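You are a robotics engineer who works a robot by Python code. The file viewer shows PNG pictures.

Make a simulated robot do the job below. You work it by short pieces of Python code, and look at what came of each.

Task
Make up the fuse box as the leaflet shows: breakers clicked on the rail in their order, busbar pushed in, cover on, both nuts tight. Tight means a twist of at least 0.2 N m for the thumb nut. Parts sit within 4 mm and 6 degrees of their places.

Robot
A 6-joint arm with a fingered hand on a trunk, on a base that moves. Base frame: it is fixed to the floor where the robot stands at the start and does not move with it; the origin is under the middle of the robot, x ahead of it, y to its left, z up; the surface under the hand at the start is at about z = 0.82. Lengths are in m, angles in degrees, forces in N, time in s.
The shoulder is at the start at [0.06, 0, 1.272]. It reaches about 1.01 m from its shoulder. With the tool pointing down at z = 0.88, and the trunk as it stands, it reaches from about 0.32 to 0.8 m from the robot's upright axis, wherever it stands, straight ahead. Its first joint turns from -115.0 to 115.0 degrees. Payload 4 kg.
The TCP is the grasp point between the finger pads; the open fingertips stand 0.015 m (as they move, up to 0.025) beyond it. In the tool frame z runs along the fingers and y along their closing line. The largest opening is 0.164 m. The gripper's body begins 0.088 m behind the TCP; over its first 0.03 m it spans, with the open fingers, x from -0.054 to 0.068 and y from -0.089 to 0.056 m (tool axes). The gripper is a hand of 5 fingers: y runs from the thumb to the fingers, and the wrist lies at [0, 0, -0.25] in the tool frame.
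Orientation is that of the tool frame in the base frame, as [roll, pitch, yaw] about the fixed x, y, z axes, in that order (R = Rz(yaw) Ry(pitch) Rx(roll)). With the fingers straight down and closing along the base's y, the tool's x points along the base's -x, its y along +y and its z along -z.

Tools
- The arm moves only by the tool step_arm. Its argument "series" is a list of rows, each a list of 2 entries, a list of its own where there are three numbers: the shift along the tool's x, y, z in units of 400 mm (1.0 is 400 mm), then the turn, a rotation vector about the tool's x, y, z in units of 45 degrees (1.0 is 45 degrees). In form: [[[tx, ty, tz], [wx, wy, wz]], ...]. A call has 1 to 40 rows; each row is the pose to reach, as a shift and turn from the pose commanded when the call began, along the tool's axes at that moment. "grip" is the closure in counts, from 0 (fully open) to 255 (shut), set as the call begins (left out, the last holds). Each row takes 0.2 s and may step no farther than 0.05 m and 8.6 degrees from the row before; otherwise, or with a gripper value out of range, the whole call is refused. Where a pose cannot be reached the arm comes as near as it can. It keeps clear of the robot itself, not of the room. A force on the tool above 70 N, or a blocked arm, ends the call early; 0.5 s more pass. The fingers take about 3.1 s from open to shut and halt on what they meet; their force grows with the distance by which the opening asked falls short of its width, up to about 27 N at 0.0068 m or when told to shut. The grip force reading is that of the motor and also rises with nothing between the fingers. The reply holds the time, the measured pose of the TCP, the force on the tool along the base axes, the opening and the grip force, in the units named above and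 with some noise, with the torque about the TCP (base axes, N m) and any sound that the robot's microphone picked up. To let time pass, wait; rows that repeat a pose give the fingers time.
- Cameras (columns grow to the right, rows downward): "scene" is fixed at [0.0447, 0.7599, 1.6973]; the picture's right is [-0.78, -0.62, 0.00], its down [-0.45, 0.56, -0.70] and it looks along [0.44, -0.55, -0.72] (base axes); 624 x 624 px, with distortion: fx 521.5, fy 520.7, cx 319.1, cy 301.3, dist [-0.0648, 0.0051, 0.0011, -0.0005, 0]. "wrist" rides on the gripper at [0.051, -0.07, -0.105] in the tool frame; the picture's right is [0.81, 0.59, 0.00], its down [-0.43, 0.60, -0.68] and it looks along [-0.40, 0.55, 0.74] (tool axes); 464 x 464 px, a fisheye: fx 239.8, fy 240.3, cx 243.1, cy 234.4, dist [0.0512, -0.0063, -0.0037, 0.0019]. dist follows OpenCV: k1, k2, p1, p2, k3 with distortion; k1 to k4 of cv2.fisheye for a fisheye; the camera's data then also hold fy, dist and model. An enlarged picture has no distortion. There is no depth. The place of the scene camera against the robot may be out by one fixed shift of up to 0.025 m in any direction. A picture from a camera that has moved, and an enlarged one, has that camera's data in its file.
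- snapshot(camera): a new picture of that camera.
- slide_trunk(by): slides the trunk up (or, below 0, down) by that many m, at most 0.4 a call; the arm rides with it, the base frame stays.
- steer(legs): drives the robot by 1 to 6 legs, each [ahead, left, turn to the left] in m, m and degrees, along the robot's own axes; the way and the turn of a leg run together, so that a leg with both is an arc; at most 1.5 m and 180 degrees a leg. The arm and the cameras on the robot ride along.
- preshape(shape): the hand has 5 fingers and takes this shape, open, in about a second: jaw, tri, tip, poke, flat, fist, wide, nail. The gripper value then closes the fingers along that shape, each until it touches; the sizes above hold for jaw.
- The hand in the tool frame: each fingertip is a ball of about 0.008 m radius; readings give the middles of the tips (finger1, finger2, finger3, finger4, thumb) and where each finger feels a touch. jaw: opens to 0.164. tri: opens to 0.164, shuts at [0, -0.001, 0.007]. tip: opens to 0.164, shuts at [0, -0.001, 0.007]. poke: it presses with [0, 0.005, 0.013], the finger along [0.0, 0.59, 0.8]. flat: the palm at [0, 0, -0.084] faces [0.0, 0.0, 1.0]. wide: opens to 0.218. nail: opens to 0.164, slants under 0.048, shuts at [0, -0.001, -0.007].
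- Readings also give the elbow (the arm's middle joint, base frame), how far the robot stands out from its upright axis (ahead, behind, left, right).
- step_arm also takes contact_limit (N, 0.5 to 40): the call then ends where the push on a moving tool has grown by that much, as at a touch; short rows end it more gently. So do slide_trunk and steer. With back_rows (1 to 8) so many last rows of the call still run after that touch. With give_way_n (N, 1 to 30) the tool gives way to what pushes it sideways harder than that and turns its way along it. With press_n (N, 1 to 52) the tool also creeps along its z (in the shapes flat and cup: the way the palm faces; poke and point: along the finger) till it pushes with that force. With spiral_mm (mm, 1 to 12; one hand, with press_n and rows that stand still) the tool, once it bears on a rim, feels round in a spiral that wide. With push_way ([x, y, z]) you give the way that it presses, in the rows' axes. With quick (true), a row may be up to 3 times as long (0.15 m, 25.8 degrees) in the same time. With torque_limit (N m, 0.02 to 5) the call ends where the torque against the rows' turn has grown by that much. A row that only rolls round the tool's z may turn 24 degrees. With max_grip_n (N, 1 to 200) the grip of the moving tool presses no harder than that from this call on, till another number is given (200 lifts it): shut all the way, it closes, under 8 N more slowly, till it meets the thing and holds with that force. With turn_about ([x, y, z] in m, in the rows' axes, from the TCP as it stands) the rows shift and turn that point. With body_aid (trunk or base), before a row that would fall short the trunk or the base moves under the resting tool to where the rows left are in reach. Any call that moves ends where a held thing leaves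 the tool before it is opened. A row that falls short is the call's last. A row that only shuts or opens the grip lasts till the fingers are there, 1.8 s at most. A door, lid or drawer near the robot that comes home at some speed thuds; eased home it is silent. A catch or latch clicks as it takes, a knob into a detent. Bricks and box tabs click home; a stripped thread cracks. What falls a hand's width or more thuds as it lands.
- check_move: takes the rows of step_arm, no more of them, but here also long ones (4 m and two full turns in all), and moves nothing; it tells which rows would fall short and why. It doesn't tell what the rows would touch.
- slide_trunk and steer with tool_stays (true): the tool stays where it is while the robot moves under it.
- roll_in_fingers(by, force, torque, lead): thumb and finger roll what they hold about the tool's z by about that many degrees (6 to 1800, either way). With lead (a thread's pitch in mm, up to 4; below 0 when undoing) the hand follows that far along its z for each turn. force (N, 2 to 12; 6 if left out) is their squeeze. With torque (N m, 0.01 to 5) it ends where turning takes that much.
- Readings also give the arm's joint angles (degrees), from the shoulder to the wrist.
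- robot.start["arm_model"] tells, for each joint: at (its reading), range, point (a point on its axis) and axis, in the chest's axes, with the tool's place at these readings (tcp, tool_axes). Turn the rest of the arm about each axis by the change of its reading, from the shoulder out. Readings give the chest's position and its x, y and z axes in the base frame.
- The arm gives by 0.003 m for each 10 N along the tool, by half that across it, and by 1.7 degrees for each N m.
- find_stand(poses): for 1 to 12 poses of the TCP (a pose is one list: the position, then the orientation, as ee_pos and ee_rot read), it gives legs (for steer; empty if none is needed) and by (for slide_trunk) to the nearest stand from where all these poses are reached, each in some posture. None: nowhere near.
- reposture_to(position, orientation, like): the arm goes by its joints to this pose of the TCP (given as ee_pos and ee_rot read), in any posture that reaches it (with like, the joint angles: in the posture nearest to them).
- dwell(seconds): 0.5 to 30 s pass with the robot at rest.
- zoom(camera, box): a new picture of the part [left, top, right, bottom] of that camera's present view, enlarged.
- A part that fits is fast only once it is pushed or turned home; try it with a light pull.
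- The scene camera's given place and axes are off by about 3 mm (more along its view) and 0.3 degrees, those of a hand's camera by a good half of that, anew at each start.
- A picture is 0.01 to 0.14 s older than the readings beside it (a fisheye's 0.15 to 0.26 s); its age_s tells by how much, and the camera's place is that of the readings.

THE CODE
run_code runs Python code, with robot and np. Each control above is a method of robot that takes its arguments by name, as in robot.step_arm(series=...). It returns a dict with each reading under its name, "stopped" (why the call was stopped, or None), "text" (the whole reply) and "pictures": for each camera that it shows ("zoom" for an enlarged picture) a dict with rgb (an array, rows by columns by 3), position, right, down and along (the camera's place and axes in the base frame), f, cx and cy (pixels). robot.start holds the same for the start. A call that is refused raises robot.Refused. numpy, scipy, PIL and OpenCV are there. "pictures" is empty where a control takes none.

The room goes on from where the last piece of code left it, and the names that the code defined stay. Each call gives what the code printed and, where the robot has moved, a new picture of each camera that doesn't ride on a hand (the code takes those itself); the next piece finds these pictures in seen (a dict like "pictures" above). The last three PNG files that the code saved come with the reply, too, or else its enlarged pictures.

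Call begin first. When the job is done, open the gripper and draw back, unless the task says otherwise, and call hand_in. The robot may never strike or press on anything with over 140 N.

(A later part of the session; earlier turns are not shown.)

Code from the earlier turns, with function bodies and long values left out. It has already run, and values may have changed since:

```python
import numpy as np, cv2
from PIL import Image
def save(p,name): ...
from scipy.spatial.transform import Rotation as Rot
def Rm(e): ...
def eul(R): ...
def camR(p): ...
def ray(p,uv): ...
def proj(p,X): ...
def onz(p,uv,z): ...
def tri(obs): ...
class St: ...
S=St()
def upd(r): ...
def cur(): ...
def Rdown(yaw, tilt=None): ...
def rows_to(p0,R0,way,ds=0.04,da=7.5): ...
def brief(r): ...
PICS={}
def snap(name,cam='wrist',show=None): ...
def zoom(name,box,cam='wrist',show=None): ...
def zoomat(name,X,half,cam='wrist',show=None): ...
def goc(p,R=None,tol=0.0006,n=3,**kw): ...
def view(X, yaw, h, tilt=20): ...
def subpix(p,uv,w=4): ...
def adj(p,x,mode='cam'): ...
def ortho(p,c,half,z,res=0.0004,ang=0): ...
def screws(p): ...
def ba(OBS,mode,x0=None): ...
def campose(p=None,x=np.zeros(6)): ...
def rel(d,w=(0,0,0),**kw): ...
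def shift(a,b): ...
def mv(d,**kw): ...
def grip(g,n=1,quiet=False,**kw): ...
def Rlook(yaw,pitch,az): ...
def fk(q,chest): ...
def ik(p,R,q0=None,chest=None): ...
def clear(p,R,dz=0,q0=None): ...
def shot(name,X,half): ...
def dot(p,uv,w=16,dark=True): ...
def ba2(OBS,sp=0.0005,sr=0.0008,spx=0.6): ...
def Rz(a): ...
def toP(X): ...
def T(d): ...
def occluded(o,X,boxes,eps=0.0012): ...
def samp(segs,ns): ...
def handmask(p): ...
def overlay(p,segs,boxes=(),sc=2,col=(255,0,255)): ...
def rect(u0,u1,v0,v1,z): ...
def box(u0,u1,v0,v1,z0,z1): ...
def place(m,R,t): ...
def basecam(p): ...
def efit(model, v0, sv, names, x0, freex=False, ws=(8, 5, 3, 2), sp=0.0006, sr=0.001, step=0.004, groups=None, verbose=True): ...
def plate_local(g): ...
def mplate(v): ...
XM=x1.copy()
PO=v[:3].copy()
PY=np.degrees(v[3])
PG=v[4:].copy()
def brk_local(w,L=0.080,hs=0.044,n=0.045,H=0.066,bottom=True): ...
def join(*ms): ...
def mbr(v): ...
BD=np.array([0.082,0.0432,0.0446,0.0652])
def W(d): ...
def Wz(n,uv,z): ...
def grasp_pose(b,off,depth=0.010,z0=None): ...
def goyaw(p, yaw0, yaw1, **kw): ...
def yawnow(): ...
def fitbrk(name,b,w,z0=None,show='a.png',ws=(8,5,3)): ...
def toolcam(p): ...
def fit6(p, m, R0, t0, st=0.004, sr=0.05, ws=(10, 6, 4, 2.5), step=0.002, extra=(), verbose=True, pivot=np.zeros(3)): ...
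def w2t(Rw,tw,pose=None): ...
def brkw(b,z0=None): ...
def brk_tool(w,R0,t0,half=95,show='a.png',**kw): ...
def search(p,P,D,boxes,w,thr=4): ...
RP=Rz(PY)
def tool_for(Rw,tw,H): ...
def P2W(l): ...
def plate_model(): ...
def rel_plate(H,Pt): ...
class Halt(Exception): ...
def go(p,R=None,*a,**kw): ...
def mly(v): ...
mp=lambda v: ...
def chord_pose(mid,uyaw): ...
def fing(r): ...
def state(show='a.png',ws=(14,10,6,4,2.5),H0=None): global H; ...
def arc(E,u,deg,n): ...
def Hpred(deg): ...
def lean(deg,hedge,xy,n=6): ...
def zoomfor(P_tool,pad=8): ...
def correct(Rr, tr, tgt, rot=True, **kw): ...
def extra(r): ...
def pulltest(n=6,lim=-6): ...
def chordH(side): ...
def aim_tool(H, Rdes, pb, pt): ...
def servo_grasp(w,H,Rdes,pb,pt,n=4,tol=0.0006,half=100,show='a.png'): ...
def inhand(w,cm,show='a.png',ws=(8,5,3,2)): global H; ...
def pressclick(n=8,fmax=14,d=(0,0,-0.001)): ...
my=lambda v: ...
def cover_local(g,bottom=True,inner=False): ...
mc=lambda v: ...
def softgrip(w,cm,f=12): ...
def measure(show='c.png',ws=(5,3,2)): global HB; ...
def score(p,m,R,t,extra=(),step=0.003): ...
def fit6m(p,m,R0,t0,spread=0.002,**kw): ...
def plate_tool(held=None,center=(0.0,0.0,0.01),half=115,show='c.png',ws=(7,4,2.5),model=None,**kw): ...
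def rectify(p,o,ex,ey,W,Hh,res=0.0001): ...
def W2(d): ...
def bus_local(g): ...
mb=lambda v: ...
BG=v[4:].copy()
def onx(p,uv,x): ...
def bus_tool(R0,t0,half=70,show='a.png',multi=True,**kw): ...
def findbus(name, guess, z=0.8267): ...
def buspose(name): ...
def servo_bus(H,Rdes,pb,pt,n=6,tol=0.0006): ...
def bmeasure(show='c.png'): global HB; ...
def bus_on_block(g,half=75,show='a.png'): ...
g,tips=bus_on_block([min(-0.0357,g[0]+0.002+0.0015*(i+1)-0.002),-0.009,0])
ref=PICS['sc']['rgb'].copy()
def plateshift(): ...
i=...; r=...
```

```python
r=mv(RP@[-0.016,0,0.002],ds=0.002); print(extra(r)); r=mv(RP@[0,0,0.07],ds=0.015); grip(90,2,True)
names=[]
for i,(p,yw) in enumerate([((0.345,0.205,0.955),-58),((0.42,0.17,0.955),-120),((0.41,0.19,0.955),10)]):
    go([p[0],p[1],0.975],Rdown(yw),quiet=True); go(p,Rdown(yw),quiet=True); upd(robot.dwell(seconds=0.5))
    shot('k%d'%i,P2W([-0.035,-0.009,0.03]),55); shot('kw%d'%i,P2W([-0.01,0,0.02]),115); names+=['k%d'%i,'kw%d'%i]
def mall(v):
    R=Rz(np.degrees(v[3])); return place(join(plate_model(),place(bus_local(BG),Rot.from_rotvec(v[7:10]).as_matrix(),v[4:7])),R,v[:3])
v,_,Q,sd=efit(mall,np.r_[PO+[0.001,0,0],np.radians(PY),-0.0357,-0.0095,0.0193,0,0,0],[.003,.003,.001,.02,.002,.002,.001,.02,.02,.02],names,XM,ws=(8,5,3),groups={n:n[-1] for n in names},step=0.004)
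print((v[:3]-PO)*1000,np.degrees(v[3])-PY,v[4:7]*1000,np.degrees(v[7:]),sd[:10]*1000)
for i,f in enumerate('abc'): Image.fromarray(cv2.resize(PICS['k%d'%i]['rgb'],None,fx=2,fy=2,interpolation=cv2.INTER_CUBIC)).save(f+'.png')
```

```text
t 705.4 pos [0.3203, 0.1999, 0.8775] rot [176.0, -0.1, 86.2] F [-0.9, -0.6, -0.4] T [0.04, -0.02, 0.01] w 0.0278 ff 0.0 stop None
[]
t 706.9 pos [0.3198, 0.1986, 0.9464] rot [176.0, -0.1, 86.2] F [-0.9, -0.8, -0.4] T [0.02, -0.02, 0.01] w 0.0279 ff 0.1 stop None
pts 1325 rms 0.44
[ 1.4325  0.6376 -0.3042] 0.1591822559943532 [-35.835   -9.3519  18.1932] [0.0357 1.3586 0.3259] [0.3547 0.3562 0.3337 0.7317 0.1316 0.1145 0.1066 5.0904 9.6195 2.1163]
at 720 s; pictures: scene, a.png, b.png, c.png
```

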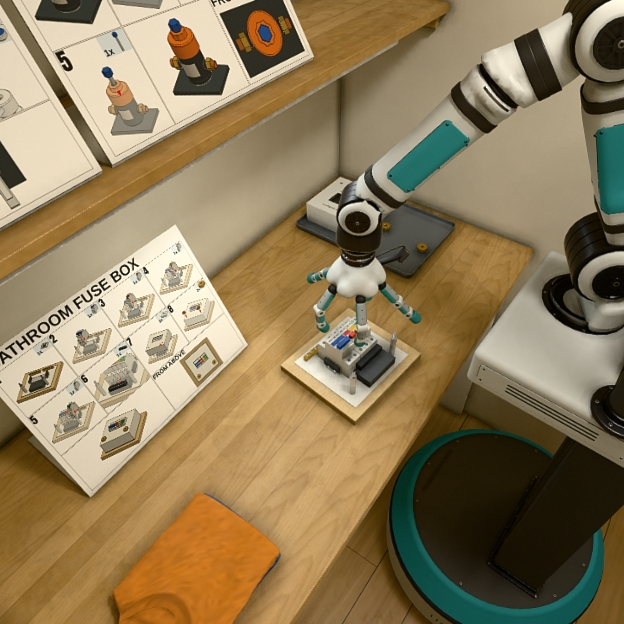

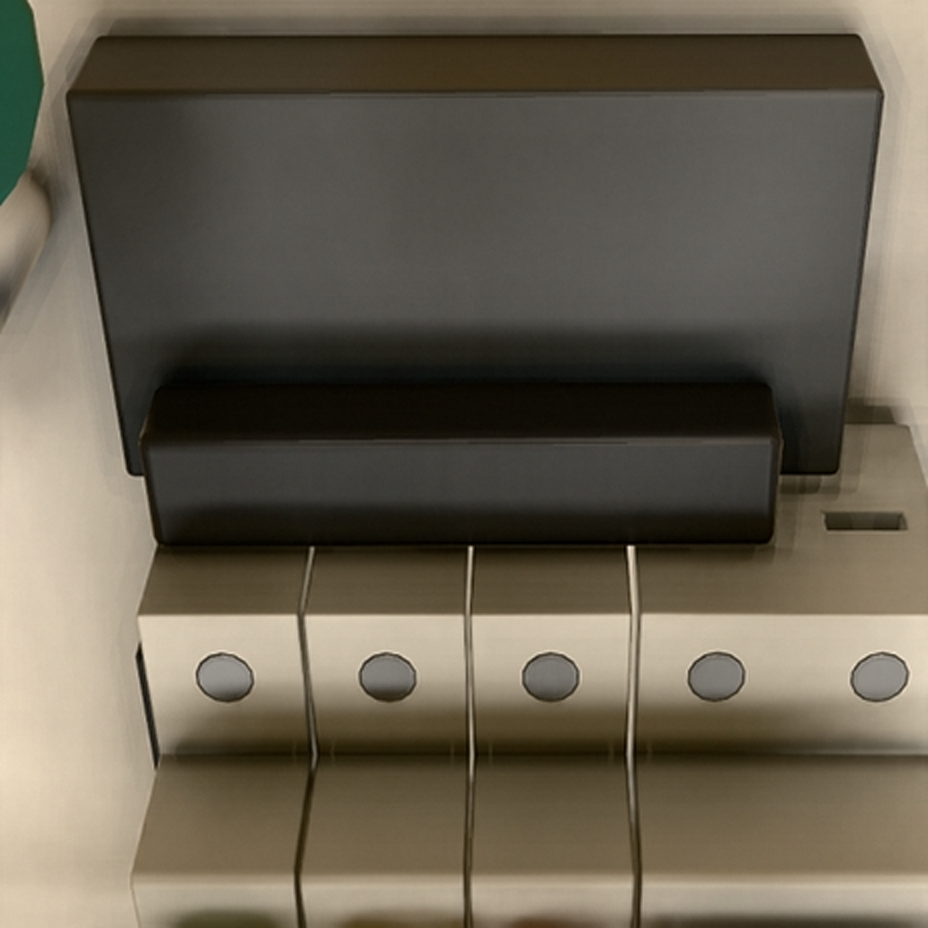

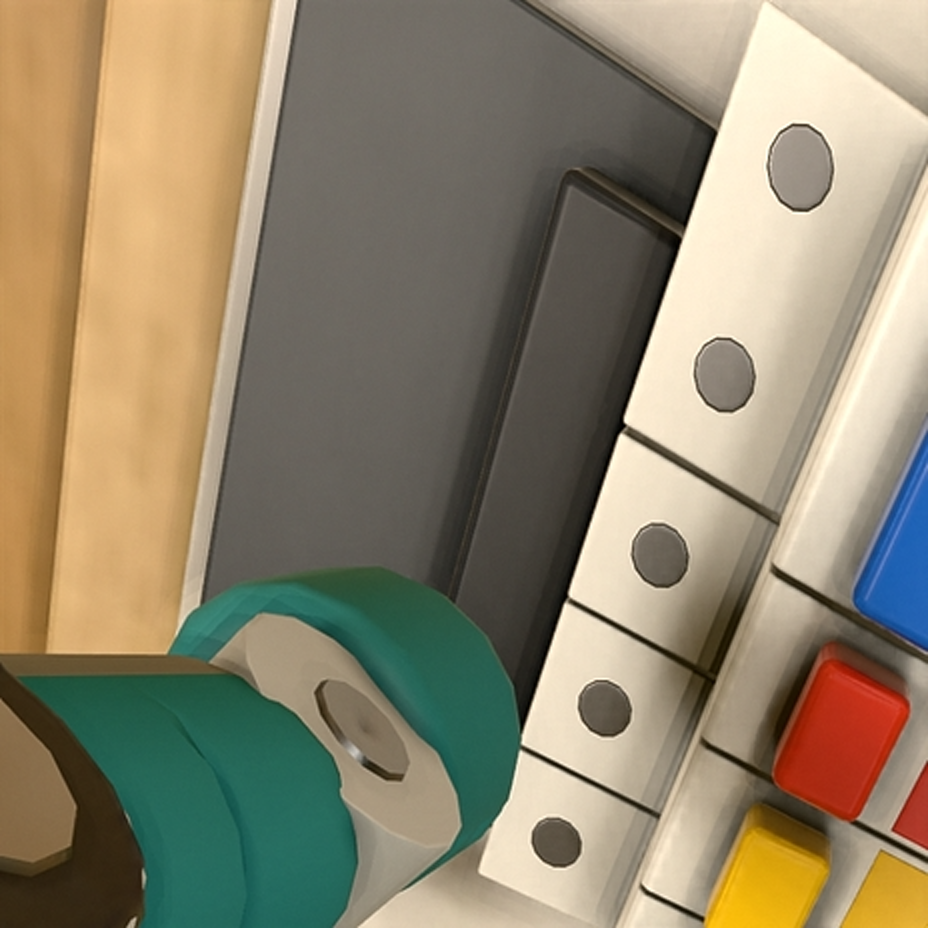

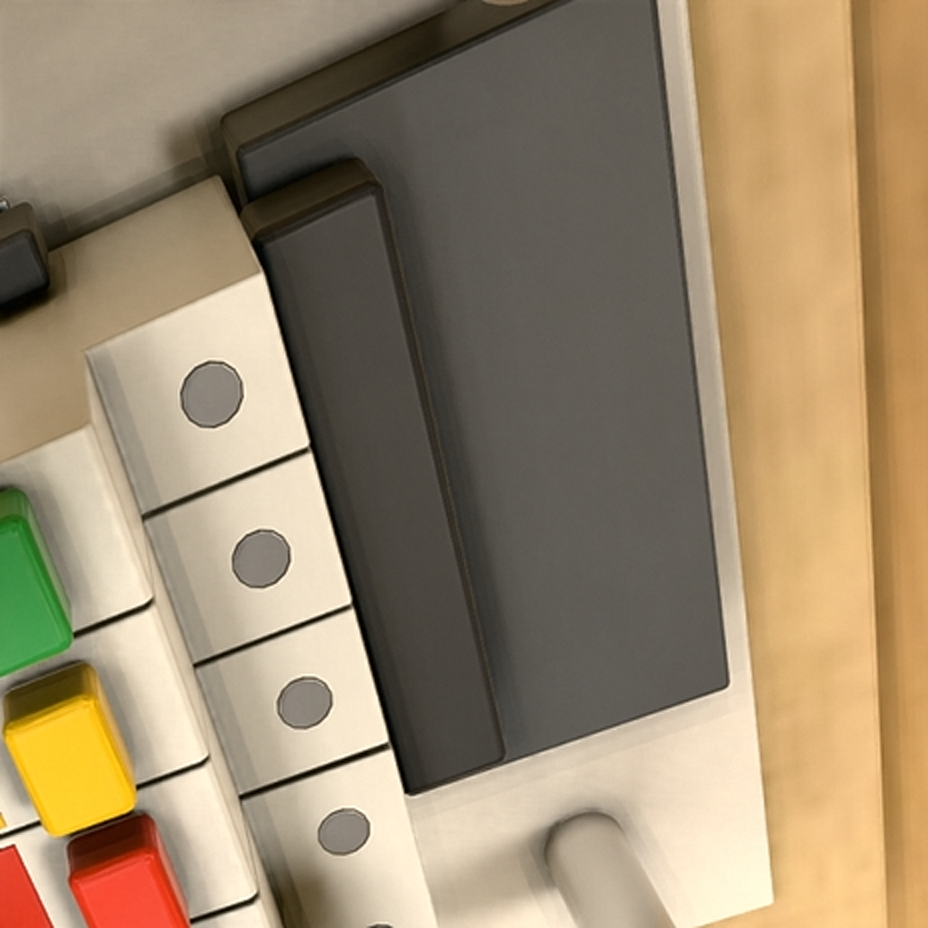

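```python
PO=v[:3].copy(); PO[2]=0.8418; PY=np.degrees(v[3]); RP=Rz(PY); BUSP=v[4:7].copy()
go([0.37,0.19,1.0],Rdown(-60),quiet=True)
r=upd(robot.preshape(shape='poke')); fing(r)
zoom('sc',[310,230,440,360],'scene','a.png'); snap('t',show='b.png')
```

```text
w 0.0002 ff 0.1 tips [[25, -8, -30], [15, 21, -29], [-15, 20, -30], [-25, -8, -32], [0, 5, 6]] touch [] F [-0.1, 0.3, 0.9]
at 724 s; pictures: scene, a.png, b.png
```

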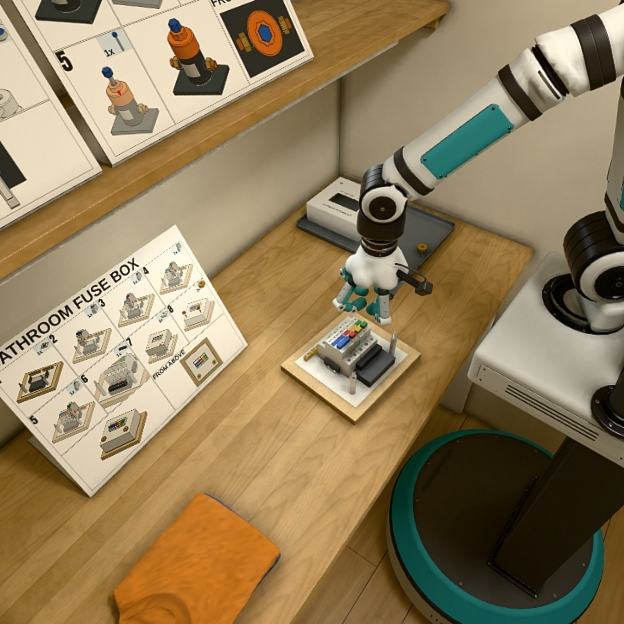

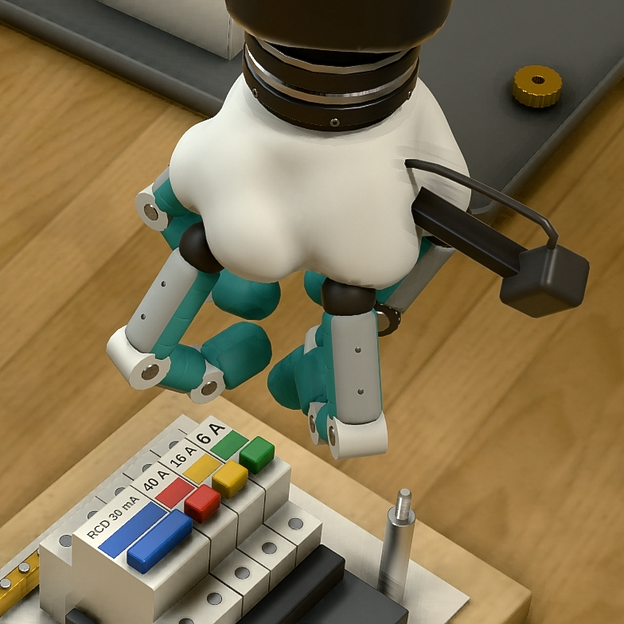

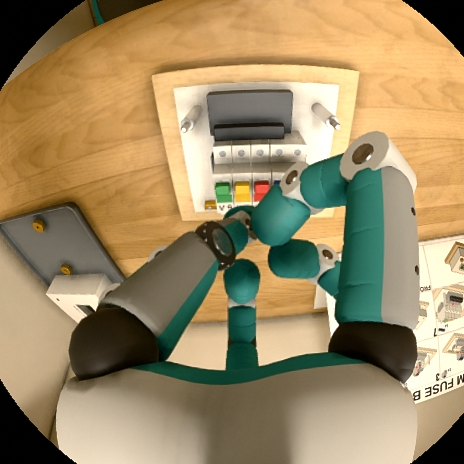

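```python
upd(robot.preshape(shape='tri')); r=grip(255,3,True,max_grip_n=200); r=grip(255,3,True,max_grip_n=3); r=upd(robot.dwell(seconds=2)); fing(r)
Rp=Rot.from_rotvec(-RP[:,1]*np.radians(8)).as_matrix()@Rdown(PY-90)
tp=np.array(r['fingertips']); FP=(tp[1]+tp[2])/2
pp=P2W([-0.0395,-0.009,0.0328+0.008+0.005])-Rp@FP; print(clear(pp,Rp))
go(pp+RP@[-0.008,0,0.06],Rp); go(pp+RP@[-0.003,0,0.0],Rp,contact_limit=2); upd(robot.dwell(seconds=0.5))
g,tips=bus_on_block([-0.0358,-0.0093,0])
```

```text
w 0.0 ff 2.7 tips [[101, -33, -2], [7, 6, 8], [-5, 4, 11], [-106, -35, -5], [0, -7, 8]] touch [] F [0.13, 0.01, -0.01]
{'q': array([-38.,  14.,   0., 141., -16.,  19.,  56.]), 'err': np.float64(0.0), 'shelf': 0.263, 'elbow': array([0.159, 0.076, 1.495])}
t 735.4 pos [0.3468, 0.1996, 0.9581] rot [171.8, -0.1, 86.5] F [0.7, 0.1, 0.3] T [0.01, -0.02, 0.01] w 0.0 ff 2.4 stop None
t 738.3 pos [0.3503, 0.1973, 0.8948] rot [171.9, -0.1, 86.6] F [-0.5, -0.2, 0.3] T [0.01, -0.01, -0.02] w 0.0 ff 3.3 stop None
inliers 172
inl 18 bus u,v,yaw -34.9925505629765 -9.595809017149579 0.3012510635651809 tips [-42.3  -3.1  46.2] [-43.3 -15.   43.3] [-54.6 -10.1  44.9]
at 739 s; pictures: scene, a.png
```

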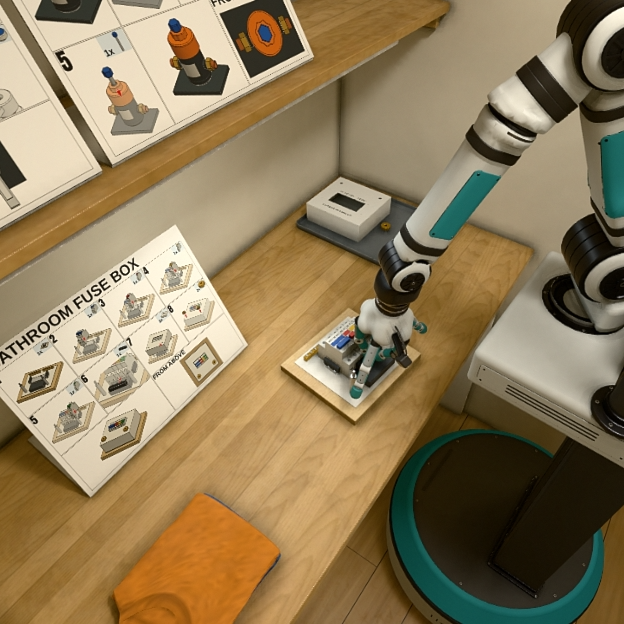

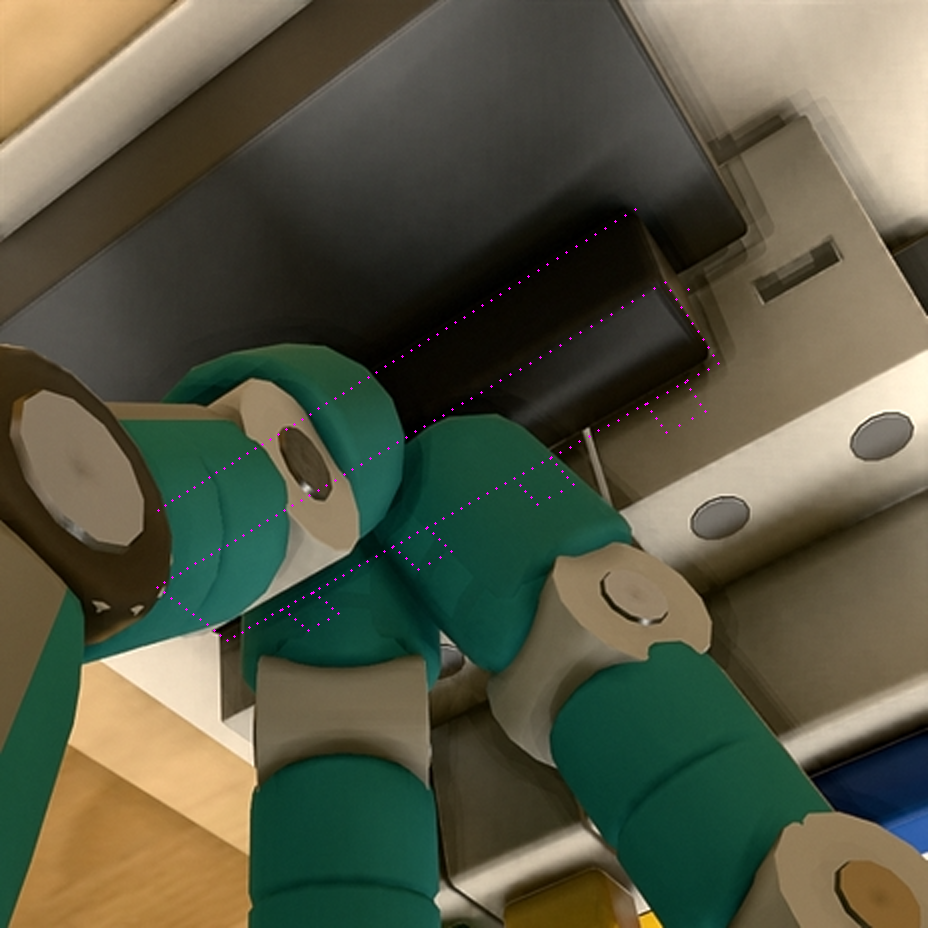

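```python
r=robot.dwell(seconds=0.5)
print(r['text'][:1500])
import inspect
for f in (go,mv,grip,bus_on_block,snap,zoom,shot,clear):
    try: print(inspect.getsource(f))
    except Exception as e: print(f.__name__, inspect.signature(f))
snap('w_a','wrist',True)
snap('s_a','scene',True)
```

```text
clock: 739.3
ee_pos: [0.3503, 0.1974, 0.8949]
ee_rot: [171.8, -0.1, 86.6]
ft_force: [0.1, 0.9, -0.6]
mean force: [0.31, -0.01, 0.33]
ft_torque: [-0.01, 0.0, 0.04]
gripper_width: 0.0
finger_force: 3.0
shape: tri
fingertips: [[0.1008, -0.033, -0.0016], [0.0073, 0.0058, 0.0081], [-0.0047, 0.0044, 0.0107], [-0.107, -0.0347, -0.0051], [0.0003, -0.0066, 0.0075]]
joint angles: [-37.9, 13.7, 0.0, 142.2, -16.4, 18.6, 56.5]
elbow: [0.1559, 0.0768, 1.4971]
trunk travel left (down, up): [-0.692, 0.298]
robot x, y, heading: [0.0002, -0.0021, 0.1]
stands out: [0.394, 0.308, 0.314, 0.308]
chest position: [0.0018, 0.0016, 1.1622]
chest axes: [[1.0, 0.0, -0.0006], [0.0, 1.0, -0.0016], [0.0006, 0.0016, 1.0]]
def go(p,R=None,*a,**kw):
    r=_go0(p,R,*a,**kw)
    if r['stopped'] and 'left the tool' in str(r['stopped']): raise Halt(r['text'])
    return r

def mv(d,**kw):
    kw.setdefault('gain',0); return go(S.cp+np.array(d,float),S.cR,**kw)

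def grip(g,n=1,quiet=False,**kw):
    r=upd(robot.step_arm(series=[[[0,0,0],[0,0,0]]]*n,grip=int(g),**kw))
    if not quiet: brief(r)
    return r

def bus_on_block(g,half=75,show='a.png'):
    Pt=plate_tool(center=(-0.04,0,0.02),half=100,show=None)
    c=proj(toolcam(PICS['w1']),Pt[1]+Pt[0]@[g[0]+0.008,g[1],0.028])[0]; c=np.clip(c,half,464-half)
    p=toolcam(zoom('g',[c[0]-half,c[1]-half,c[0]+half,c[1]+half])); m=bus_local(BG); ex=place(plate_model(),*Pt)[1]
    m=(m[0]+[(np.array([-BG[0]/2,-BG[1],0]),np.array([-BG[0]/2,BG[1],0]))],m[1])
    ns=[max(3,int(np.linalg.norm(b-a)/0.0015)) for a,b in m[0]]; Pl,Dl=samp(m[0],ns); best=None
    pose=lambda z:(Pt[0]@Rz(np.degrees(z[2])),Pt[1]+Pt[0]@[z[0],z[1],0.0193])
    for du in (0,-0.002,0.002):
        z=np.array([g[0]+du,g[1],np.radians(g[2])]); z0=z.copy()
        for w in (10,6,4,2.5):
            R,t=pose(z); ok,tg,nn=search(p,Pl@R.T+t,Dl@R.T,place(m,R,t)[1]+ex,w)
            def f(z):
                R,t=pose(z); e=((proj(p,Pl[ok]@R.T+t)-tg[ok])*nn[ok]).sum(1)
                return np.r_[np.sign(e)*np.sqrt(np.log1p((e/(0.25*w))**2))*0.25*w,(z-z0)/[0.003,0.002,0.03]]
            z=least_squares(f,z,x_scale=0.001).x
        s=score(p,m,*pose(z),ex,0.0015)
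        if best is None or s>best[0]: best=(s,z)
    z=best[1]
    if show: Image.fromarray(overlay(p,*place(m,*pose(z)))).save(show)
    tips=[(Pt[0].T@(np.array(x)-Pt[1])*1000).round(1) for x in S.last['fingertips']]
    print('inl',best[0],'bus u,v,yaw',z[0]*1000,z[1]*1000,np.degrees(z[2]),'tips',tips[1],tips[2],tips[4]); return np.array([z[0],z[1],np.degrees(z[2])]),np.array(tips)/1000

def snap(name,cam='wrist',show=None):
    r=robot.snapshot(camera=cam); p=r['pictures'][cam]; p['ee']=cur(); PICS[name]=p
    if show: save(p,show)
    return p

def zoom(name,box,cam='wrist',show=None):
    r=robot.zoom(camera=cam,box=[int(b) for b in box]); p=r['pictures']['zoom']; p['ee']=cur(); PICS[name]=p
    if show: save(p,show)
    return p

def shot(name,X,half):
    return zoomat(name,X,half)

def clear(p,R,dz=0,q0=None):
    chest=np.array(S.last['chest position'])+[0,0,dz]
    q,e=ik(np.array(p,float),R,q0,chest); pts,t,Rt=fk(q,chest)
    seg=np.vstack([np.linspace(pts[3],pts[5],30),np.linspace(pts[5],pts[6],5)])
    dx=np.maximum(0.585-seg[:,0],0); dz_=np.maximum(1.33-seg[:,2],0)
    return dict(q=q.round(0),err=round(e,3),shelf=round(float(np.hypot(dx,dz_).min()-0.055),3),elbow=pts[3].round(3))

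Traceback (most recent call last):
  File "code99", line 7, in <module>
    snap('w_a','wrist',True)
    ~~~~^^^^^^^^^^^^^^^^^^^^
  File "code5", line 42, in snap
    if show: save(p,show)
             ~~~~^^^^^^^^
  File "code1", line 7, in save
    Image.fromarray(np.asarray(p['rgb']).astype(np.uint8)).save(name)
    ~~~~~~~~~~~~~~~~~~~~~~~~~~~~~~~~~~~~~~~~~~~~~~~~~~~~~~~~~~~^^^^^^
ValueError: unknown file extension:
at 739 s; pictures: scene
```

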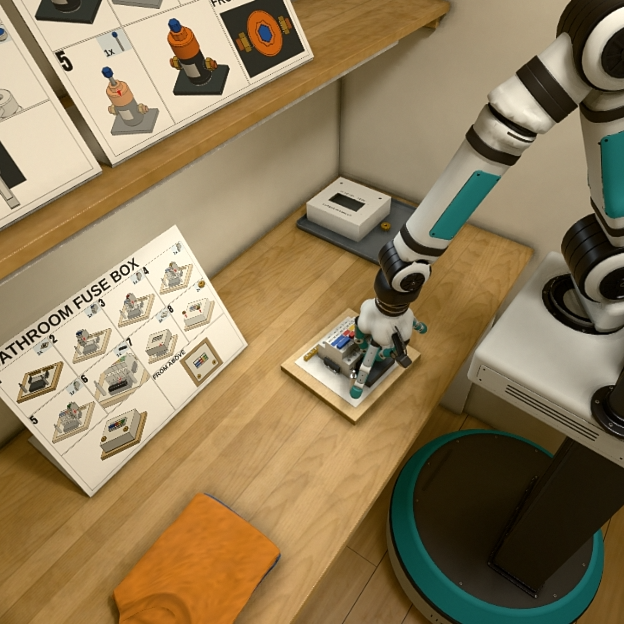

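```python
g,tips=bus_on_block([-0.0358,-0.0093,0])
snap('w_a','wrist','b.png')
print(S.cp,eul(S.cR))
```

```text
inliers 175
inl 20 bus u,v,yaw -34.78080179801829 -9.573583901288572 0.4725285134226062 tips [-42.3  -3.   46.3] [-43.3 -15.   43.5] [-54.6 -10.1  45.1]
[0.3513 0.1983 0.8958] [171.97   -0.03   86.425]
at 739 s; pictures: a.png, b.png
```

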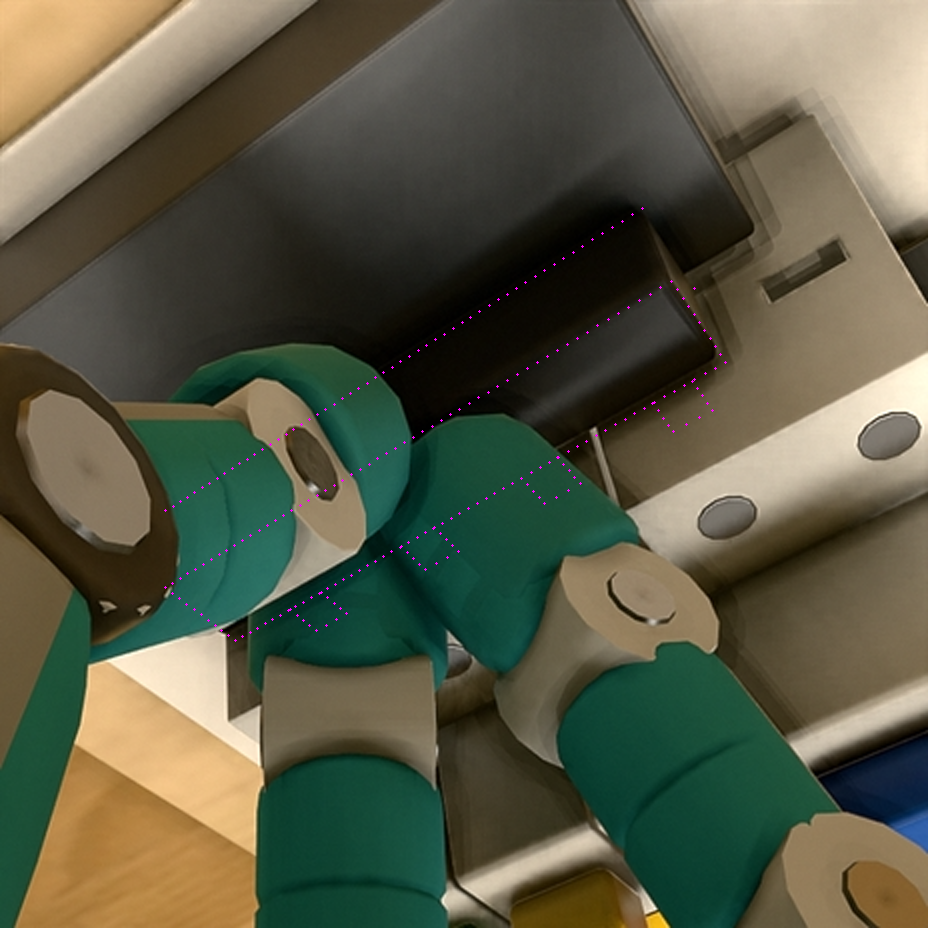

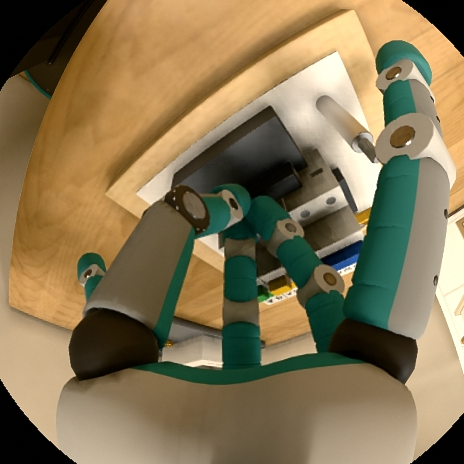

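```python
U=RP[:,0]
r=mv(U*0.003,hold=1)
r=mv([0,0,-0.007],ds=0.001,contact_limit=3,hold=1); fing(r); print(extra(r))
r=mv([0,0,0],hold=3,quiet=True); print(r.get('mean force'))
g,tips=bus_on_block([-0.0358,-0.0093,0])
```

```text
t 740.0 pos [0.3538, 0.1989, 0.8954] rot [171.9, -0.1, 86.6] F [0.2, -0.6, -0.7] T [0.03, 0.03, 0.01] w 0.0 ff 3.3 stop None
t 742.0 pos [0.3559, 0.1996, 0.8919] rot [171.8, -0.1, 86.6] F [-0.2, -0.2, 1.6] T [-0.06, 0.0, -0.01] w 0.0 ff 3.2 stop stopped in row 8: the force on the tool changed by as much as was asked; the commanded pose now lies on the row's line, as far along as the tool got
  w 0.0 ff 3.2 tips [[101, -33, -2], [7, 6, 8], [-5, 4, 11], [-107, -35, -5], [0, -7, 8]] touch [] F [-0.2, -0.2, 1.6]
[]
[-0.22, 0.17, 0.13]
inliers 178
inl 12 bus u,v,yaw -36.627793235350005 -9.41807057673281 0.2665910893403291 tips [-37.4  -1.1  42. ] [-38.4 -13.1  39.2] [-49.8  -8.2  40.7]
at 743 s; pictures: scene, a.png
```

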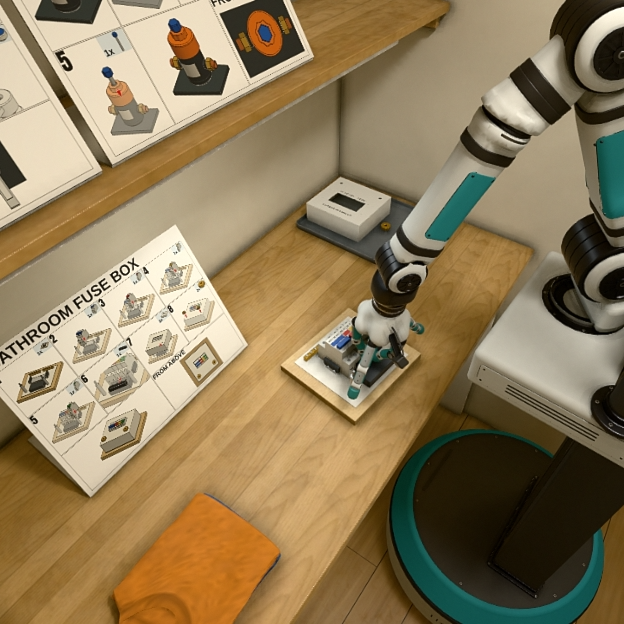

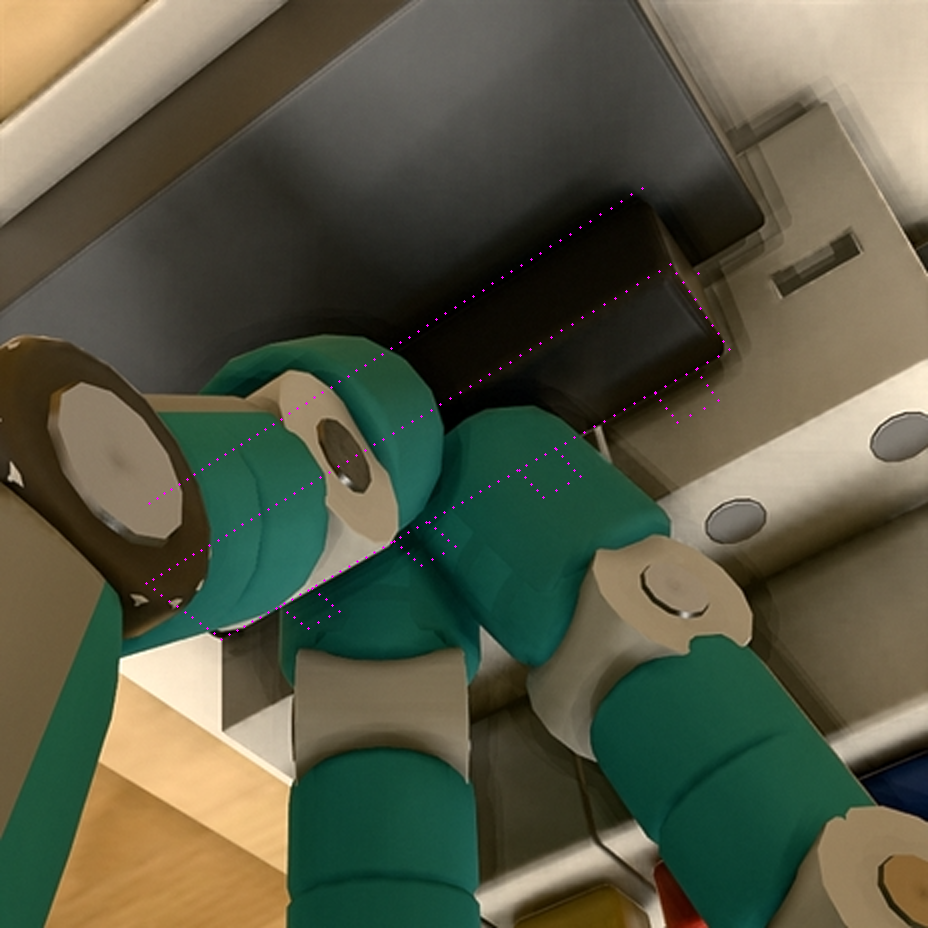

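```python
for i in range(4):
    r=mv([0,0,-0.0006],hold=2,quiet=True); print('press',r.get('mean force'),extra(r))
    if r['mean force'][2]>3.5: break
for i in range(4):
    r=mv(-U*0.001,hold=2,quiet=True); print('drag',r.get('mean force'),r['ee_pos'],extra(r))
g,tips=bus_on_block([-0.0358,-0.0093,0])
```

```text
press [-1.95, 1.68, 1.83] []
press [-0.61, 0.06, 1.89] []
press [0.01, -1.05, 4.82] []
drag [1.5, -0.35, 4.9] [0.3543, 0.1993, 0.8913] []
drag [0.33, 0.29, 4.7] [0.3543, 0.1996, 0.8907] []
drag [0.54, -0.04, 2.44] [0.3517, 0.1985, 0.8908] []
drag [0.38, 0.19, 2.5] [0.3493, 0.1992, 0.8908] []
inliers 173
inl 15 bus u,v,yaw -36.719360320853625 -9.740502048780392 -0.15039078777906073 tips [-42.9  -3.   41. ] [-42.7 -14.2  38.7] [-54.1  -9.3  40.3]
at 748 s; pictures: scene, a.png
```

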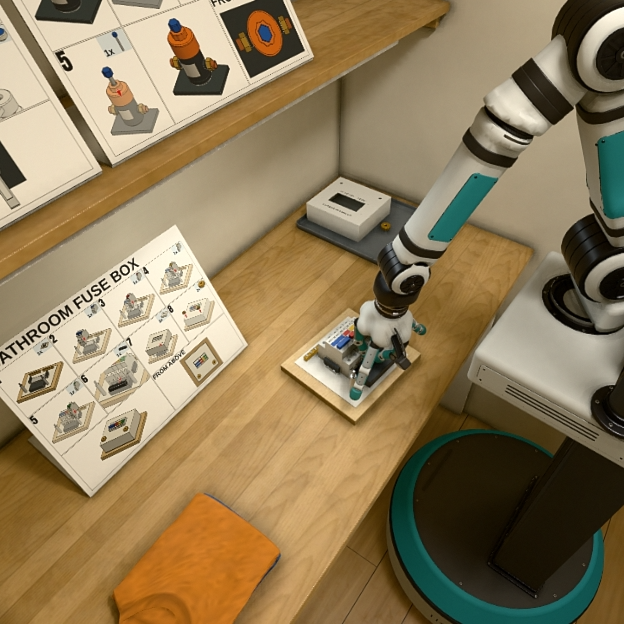

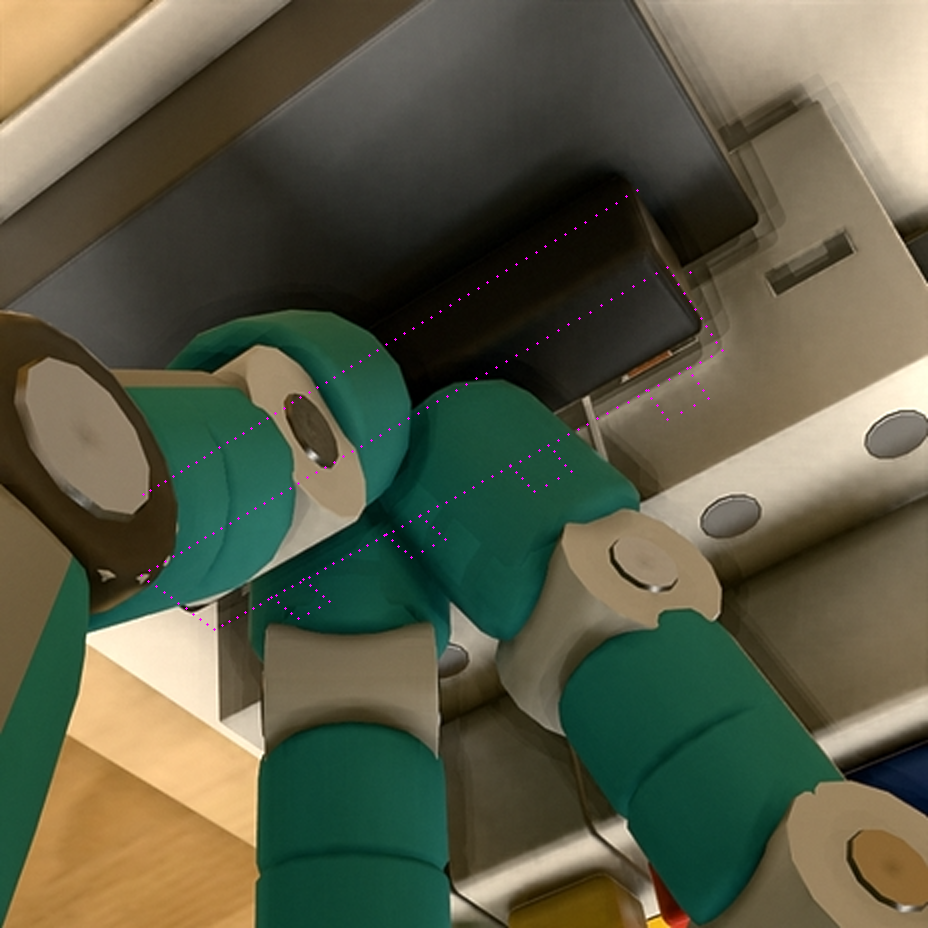

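```python
r=mv([0,0,0.012],ds=0.004)
r=mv(-U*0.008+np.array([0,0,0.04]),ds=0.015)
print(list(PICS.keys()))
print(BG, BD, PG)
zoom('lf',[70,330,175,435],'scene','a.png')
zoom('lf2',[10,250,240,480],'scene','b.png')
```

```text
t 748.9 pos [0.3508, 0.1986, 0.9034] rot [171.9, -0.2, 86.6] F [0.4, 0.1, 0.3] T [0.01, 0.03, 0.0] w 0.0 ff 3.1 stop None
t 749.9 pos [0.3433, 0.1997, 0.9401] rot [171.8, -0.2, 86.6] F [0.0, 1.0, 0.0] T [0.02, -0.01, -0.02] w 0.0 ff 2.7 stop None
['w1', 'p1', 'p2', 'w2', 'q0', 'qf0', 'q1', 'qf1', 'q2', 'qf2', 'q3', 'qf3', 'q4', 'qf4', 't', 's1', 's2', 'sh', 'sh2', 'tf0', 't0', 't0b', 'tf1', 't1', 'tf2', 't2', 'tf3', 't3', 'tf4', 't4', 'uf0', 'u0', 'uw0', 'uf1', 'u1', 'uw1', 'uf2', 'u2', 'uw2', 'uf3', 'u3', 'uw3', 'g', 'gp', 'sc', 'd0', 'd1', 'dp1', 'd2', 'yf0', 'y0', 'c0', 'yf1', 'y1', 'c1', 'yf2', 'y2', 'c2', 'g0', 'n0', 'g1', 'sl', 'bb0', 'bw0', 'bb1', 'bw1', 'bb2', 'bw2', 'f205', 'f232', 'g2', 'sc2', 'k0', 'kw0', 'k1', 'kw1', 'k2', 'kw2', 'w_a']
[0.0133 0.0345 0.0135 0.0113 0.0026 0.0073] [0.082  0.0432 0.0446 0.0652] [ 0.0819  0.0869  0.012   0.0073  0.0174  0.0457  0.0519  0.0199  0.0218 -0.0739 -0.0307 -0.0498  0.0338  0.0193]
at 750 s; pictures: scene, a.png, b.png
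```

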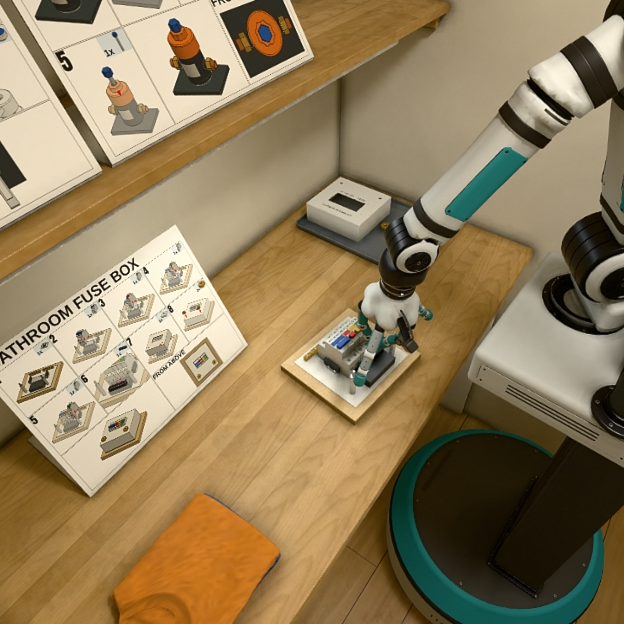

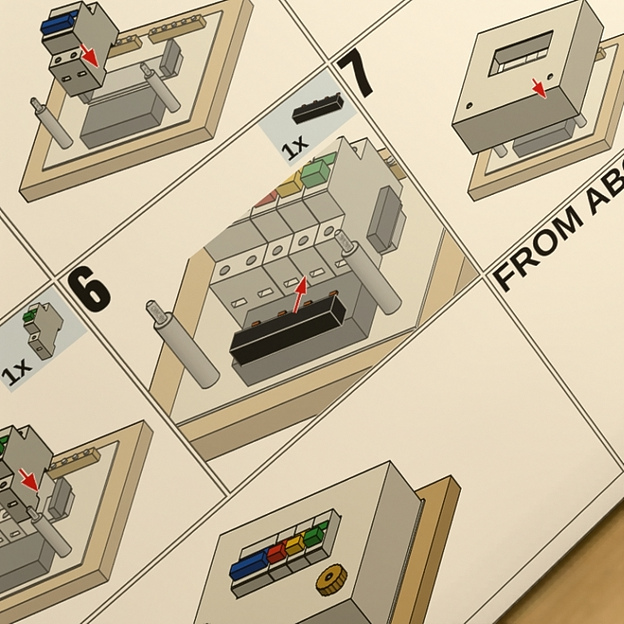

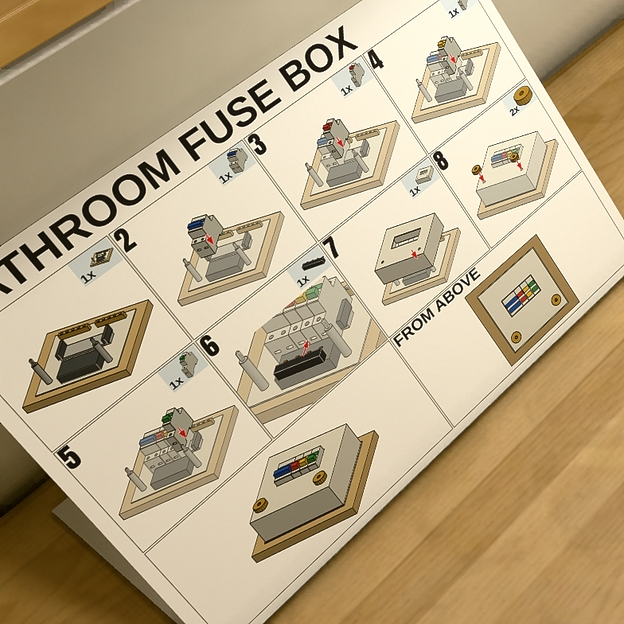

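```python
R=Rdown(PY-90)
r=go(P2W([0.011,0,0.125]),R,ds=0.02)
r=grip(45,n=8,max_grip_n=200); fing(r)
r=go(P2W([0.011,0,0.075]),R,ds=0.02,contact_limit=4,hold=1); fing(r)
g,tips=bus_on_block([-0.039,-0.0093,0]); print(tips*1000)
snap('w_a','wrist','b.png')
```

```text
t 751.2 pos [0.4131, 0.2043, 0.9668] rot [180.0, 0.0, 86.3] F [0.3, -0.3, 0.2] T [0.0, 0.0, 0.04] w 0.0 ff 2.8 stop None
t 753.9 pos [0.413, 0.2045, 0.9668] rot [179.7, 0.1, 86.2] F [-0.6, 0.8, -1.0] T [-0.02, 0.01, 0.03] w 0.133 ff 0.1 stop None
  w 0.133 ff 0.1 tips [[111, -35, -9], [44, 61, 8], [-44, 61, 6], [-112, -37, -12], [0, -76, 7]] touch [] F [-0.21, 0.07, -0.08]
t 756.6 pos [0.411, 0.2046, 0.9154] rot [179.7, 0.1, 86.2] F [0.2, -0.5, 0.2] T [-0.02, -0.01, -0.03] w 0.133 ff 0.0 stop None
  w 0.133 ff 0.0 tips [[111, -35, -9], [44, 61, 8], [-44, 61, 6], [-112, -37, -12], [0, -76, 7]] touch [] F [0.2, -0.5, 0.2]
inliers 331
inl 129 bus u,v,yaw -39.650370751463655 -10.323278904775332 -0.2749603413131031 tips [72.5 44.3 66.6] [ 72.  -43.6  67.7] [-64.9   0.6  66.6]
[[ -24.1  111.8   82.6]
 [  72.5   44.3   66.6]
 [  72.   -43.6   67.7]
 [ -26.4 -111.5   85.1]
 [ -64.9    0.6   66.6]]
at 757 s; pictures: scene, a.png, b.png
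```

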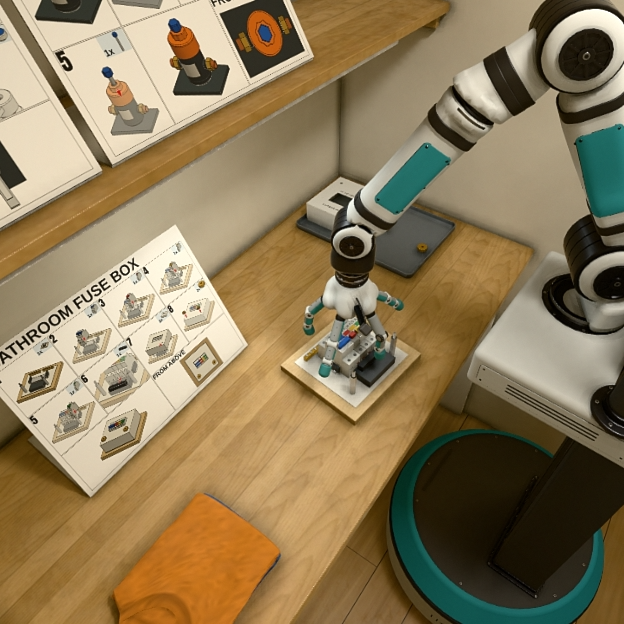

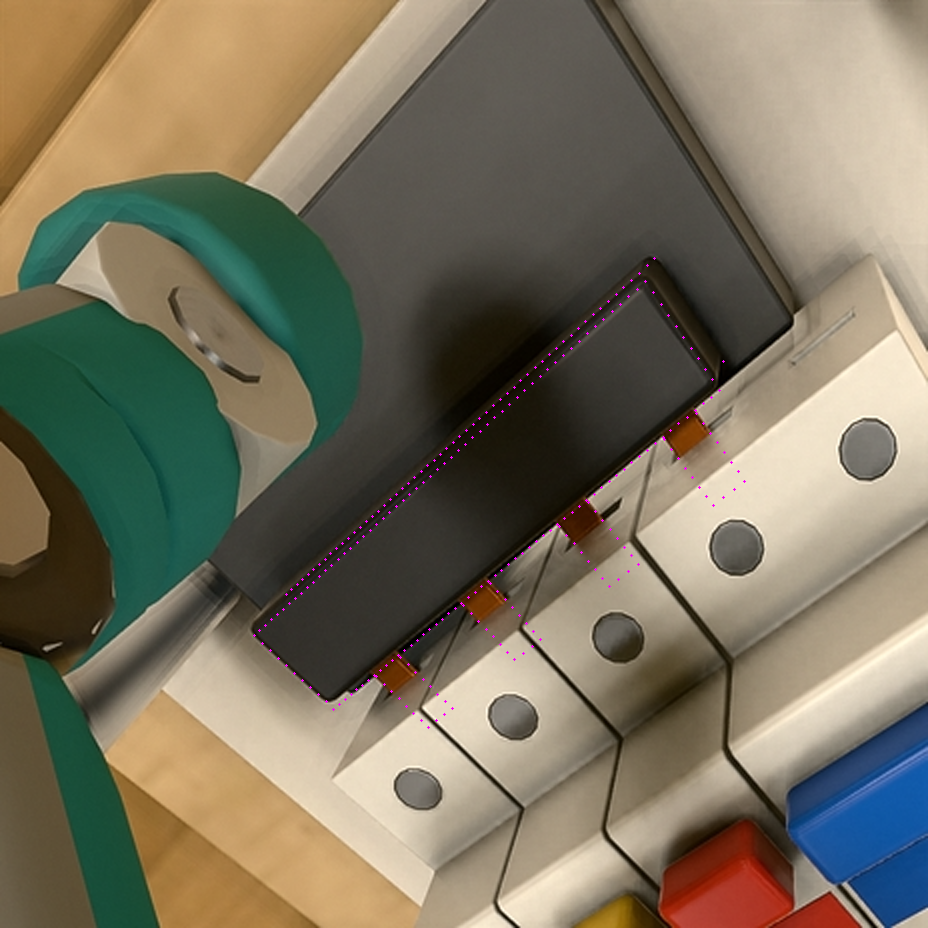

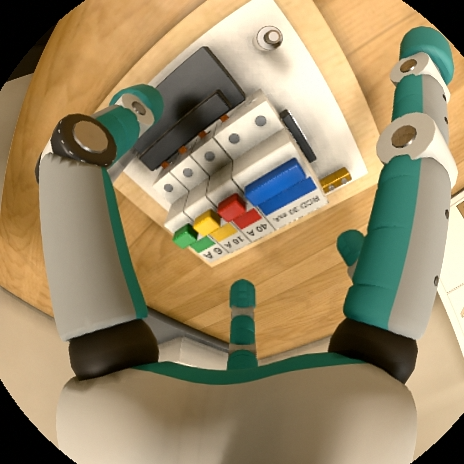

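```python
r=mv([0,0,-0.038],ds=0.01,contact_limit=3,hold=1); fing(r)
g,tips=bus_on_block([-0.0396,-0.0103,0]); print(tips*1000)
r=grip(70,n=3); fing(r)
snap('w_a','wrist','b.png')
zoom('sc',[300,290,420,410],'scene','c.png')
```

```text
t 758.5 pos [0.4107, 0.2058, 0.8773] rot [179.8, 0.1, 86.2] F [-1.1, -0.6, -0.5] T [0.01, 0.0, -0.03] w 0.133 ff 0.0 stop None
  w 0.133 ff 0.0 tips [[111, -35, -9], [44, 61, 8], [-44, 61, 6], [-112, -37, -12], [0, -76, 7]] touch [] F [-1.1, -0.6, -0.5]
inliers 241
inl 72 bus u,v,yaw -40.558536264312956 -10.294731334783695 -0.7473771687325332 tips [71.6 43.8 29.6] [ 71.1 -44.1  30.9] [-65.8   0.   30.2]
[[ -25.   111.3   45.7]
 [  71.6   43.8   29.6]
 [  71.1  -44.1   30.9]
 [ -27.2 -112.    48.9]
 [ -65.8    0.    30.2]]
t 760.1 pos [0.4107, 0.2058, 0.8776] rot [179.7, 0.1, 86.2] F [0.2, -0.1, -0.6] T [-0.03, 0.06, 0.0] w 0.1187 ff 0.0 stop None
  w 0.1187 ff 0.0 tips [[108, -34, -7], [39, 54, 7], [-40, 55, 6], [-113, -37, -12], [0, -68, 7]] touch [] F [0.05, 0.09, -0.08]
at 760 s; pictures: scene, a.png, b.png, c.png
```

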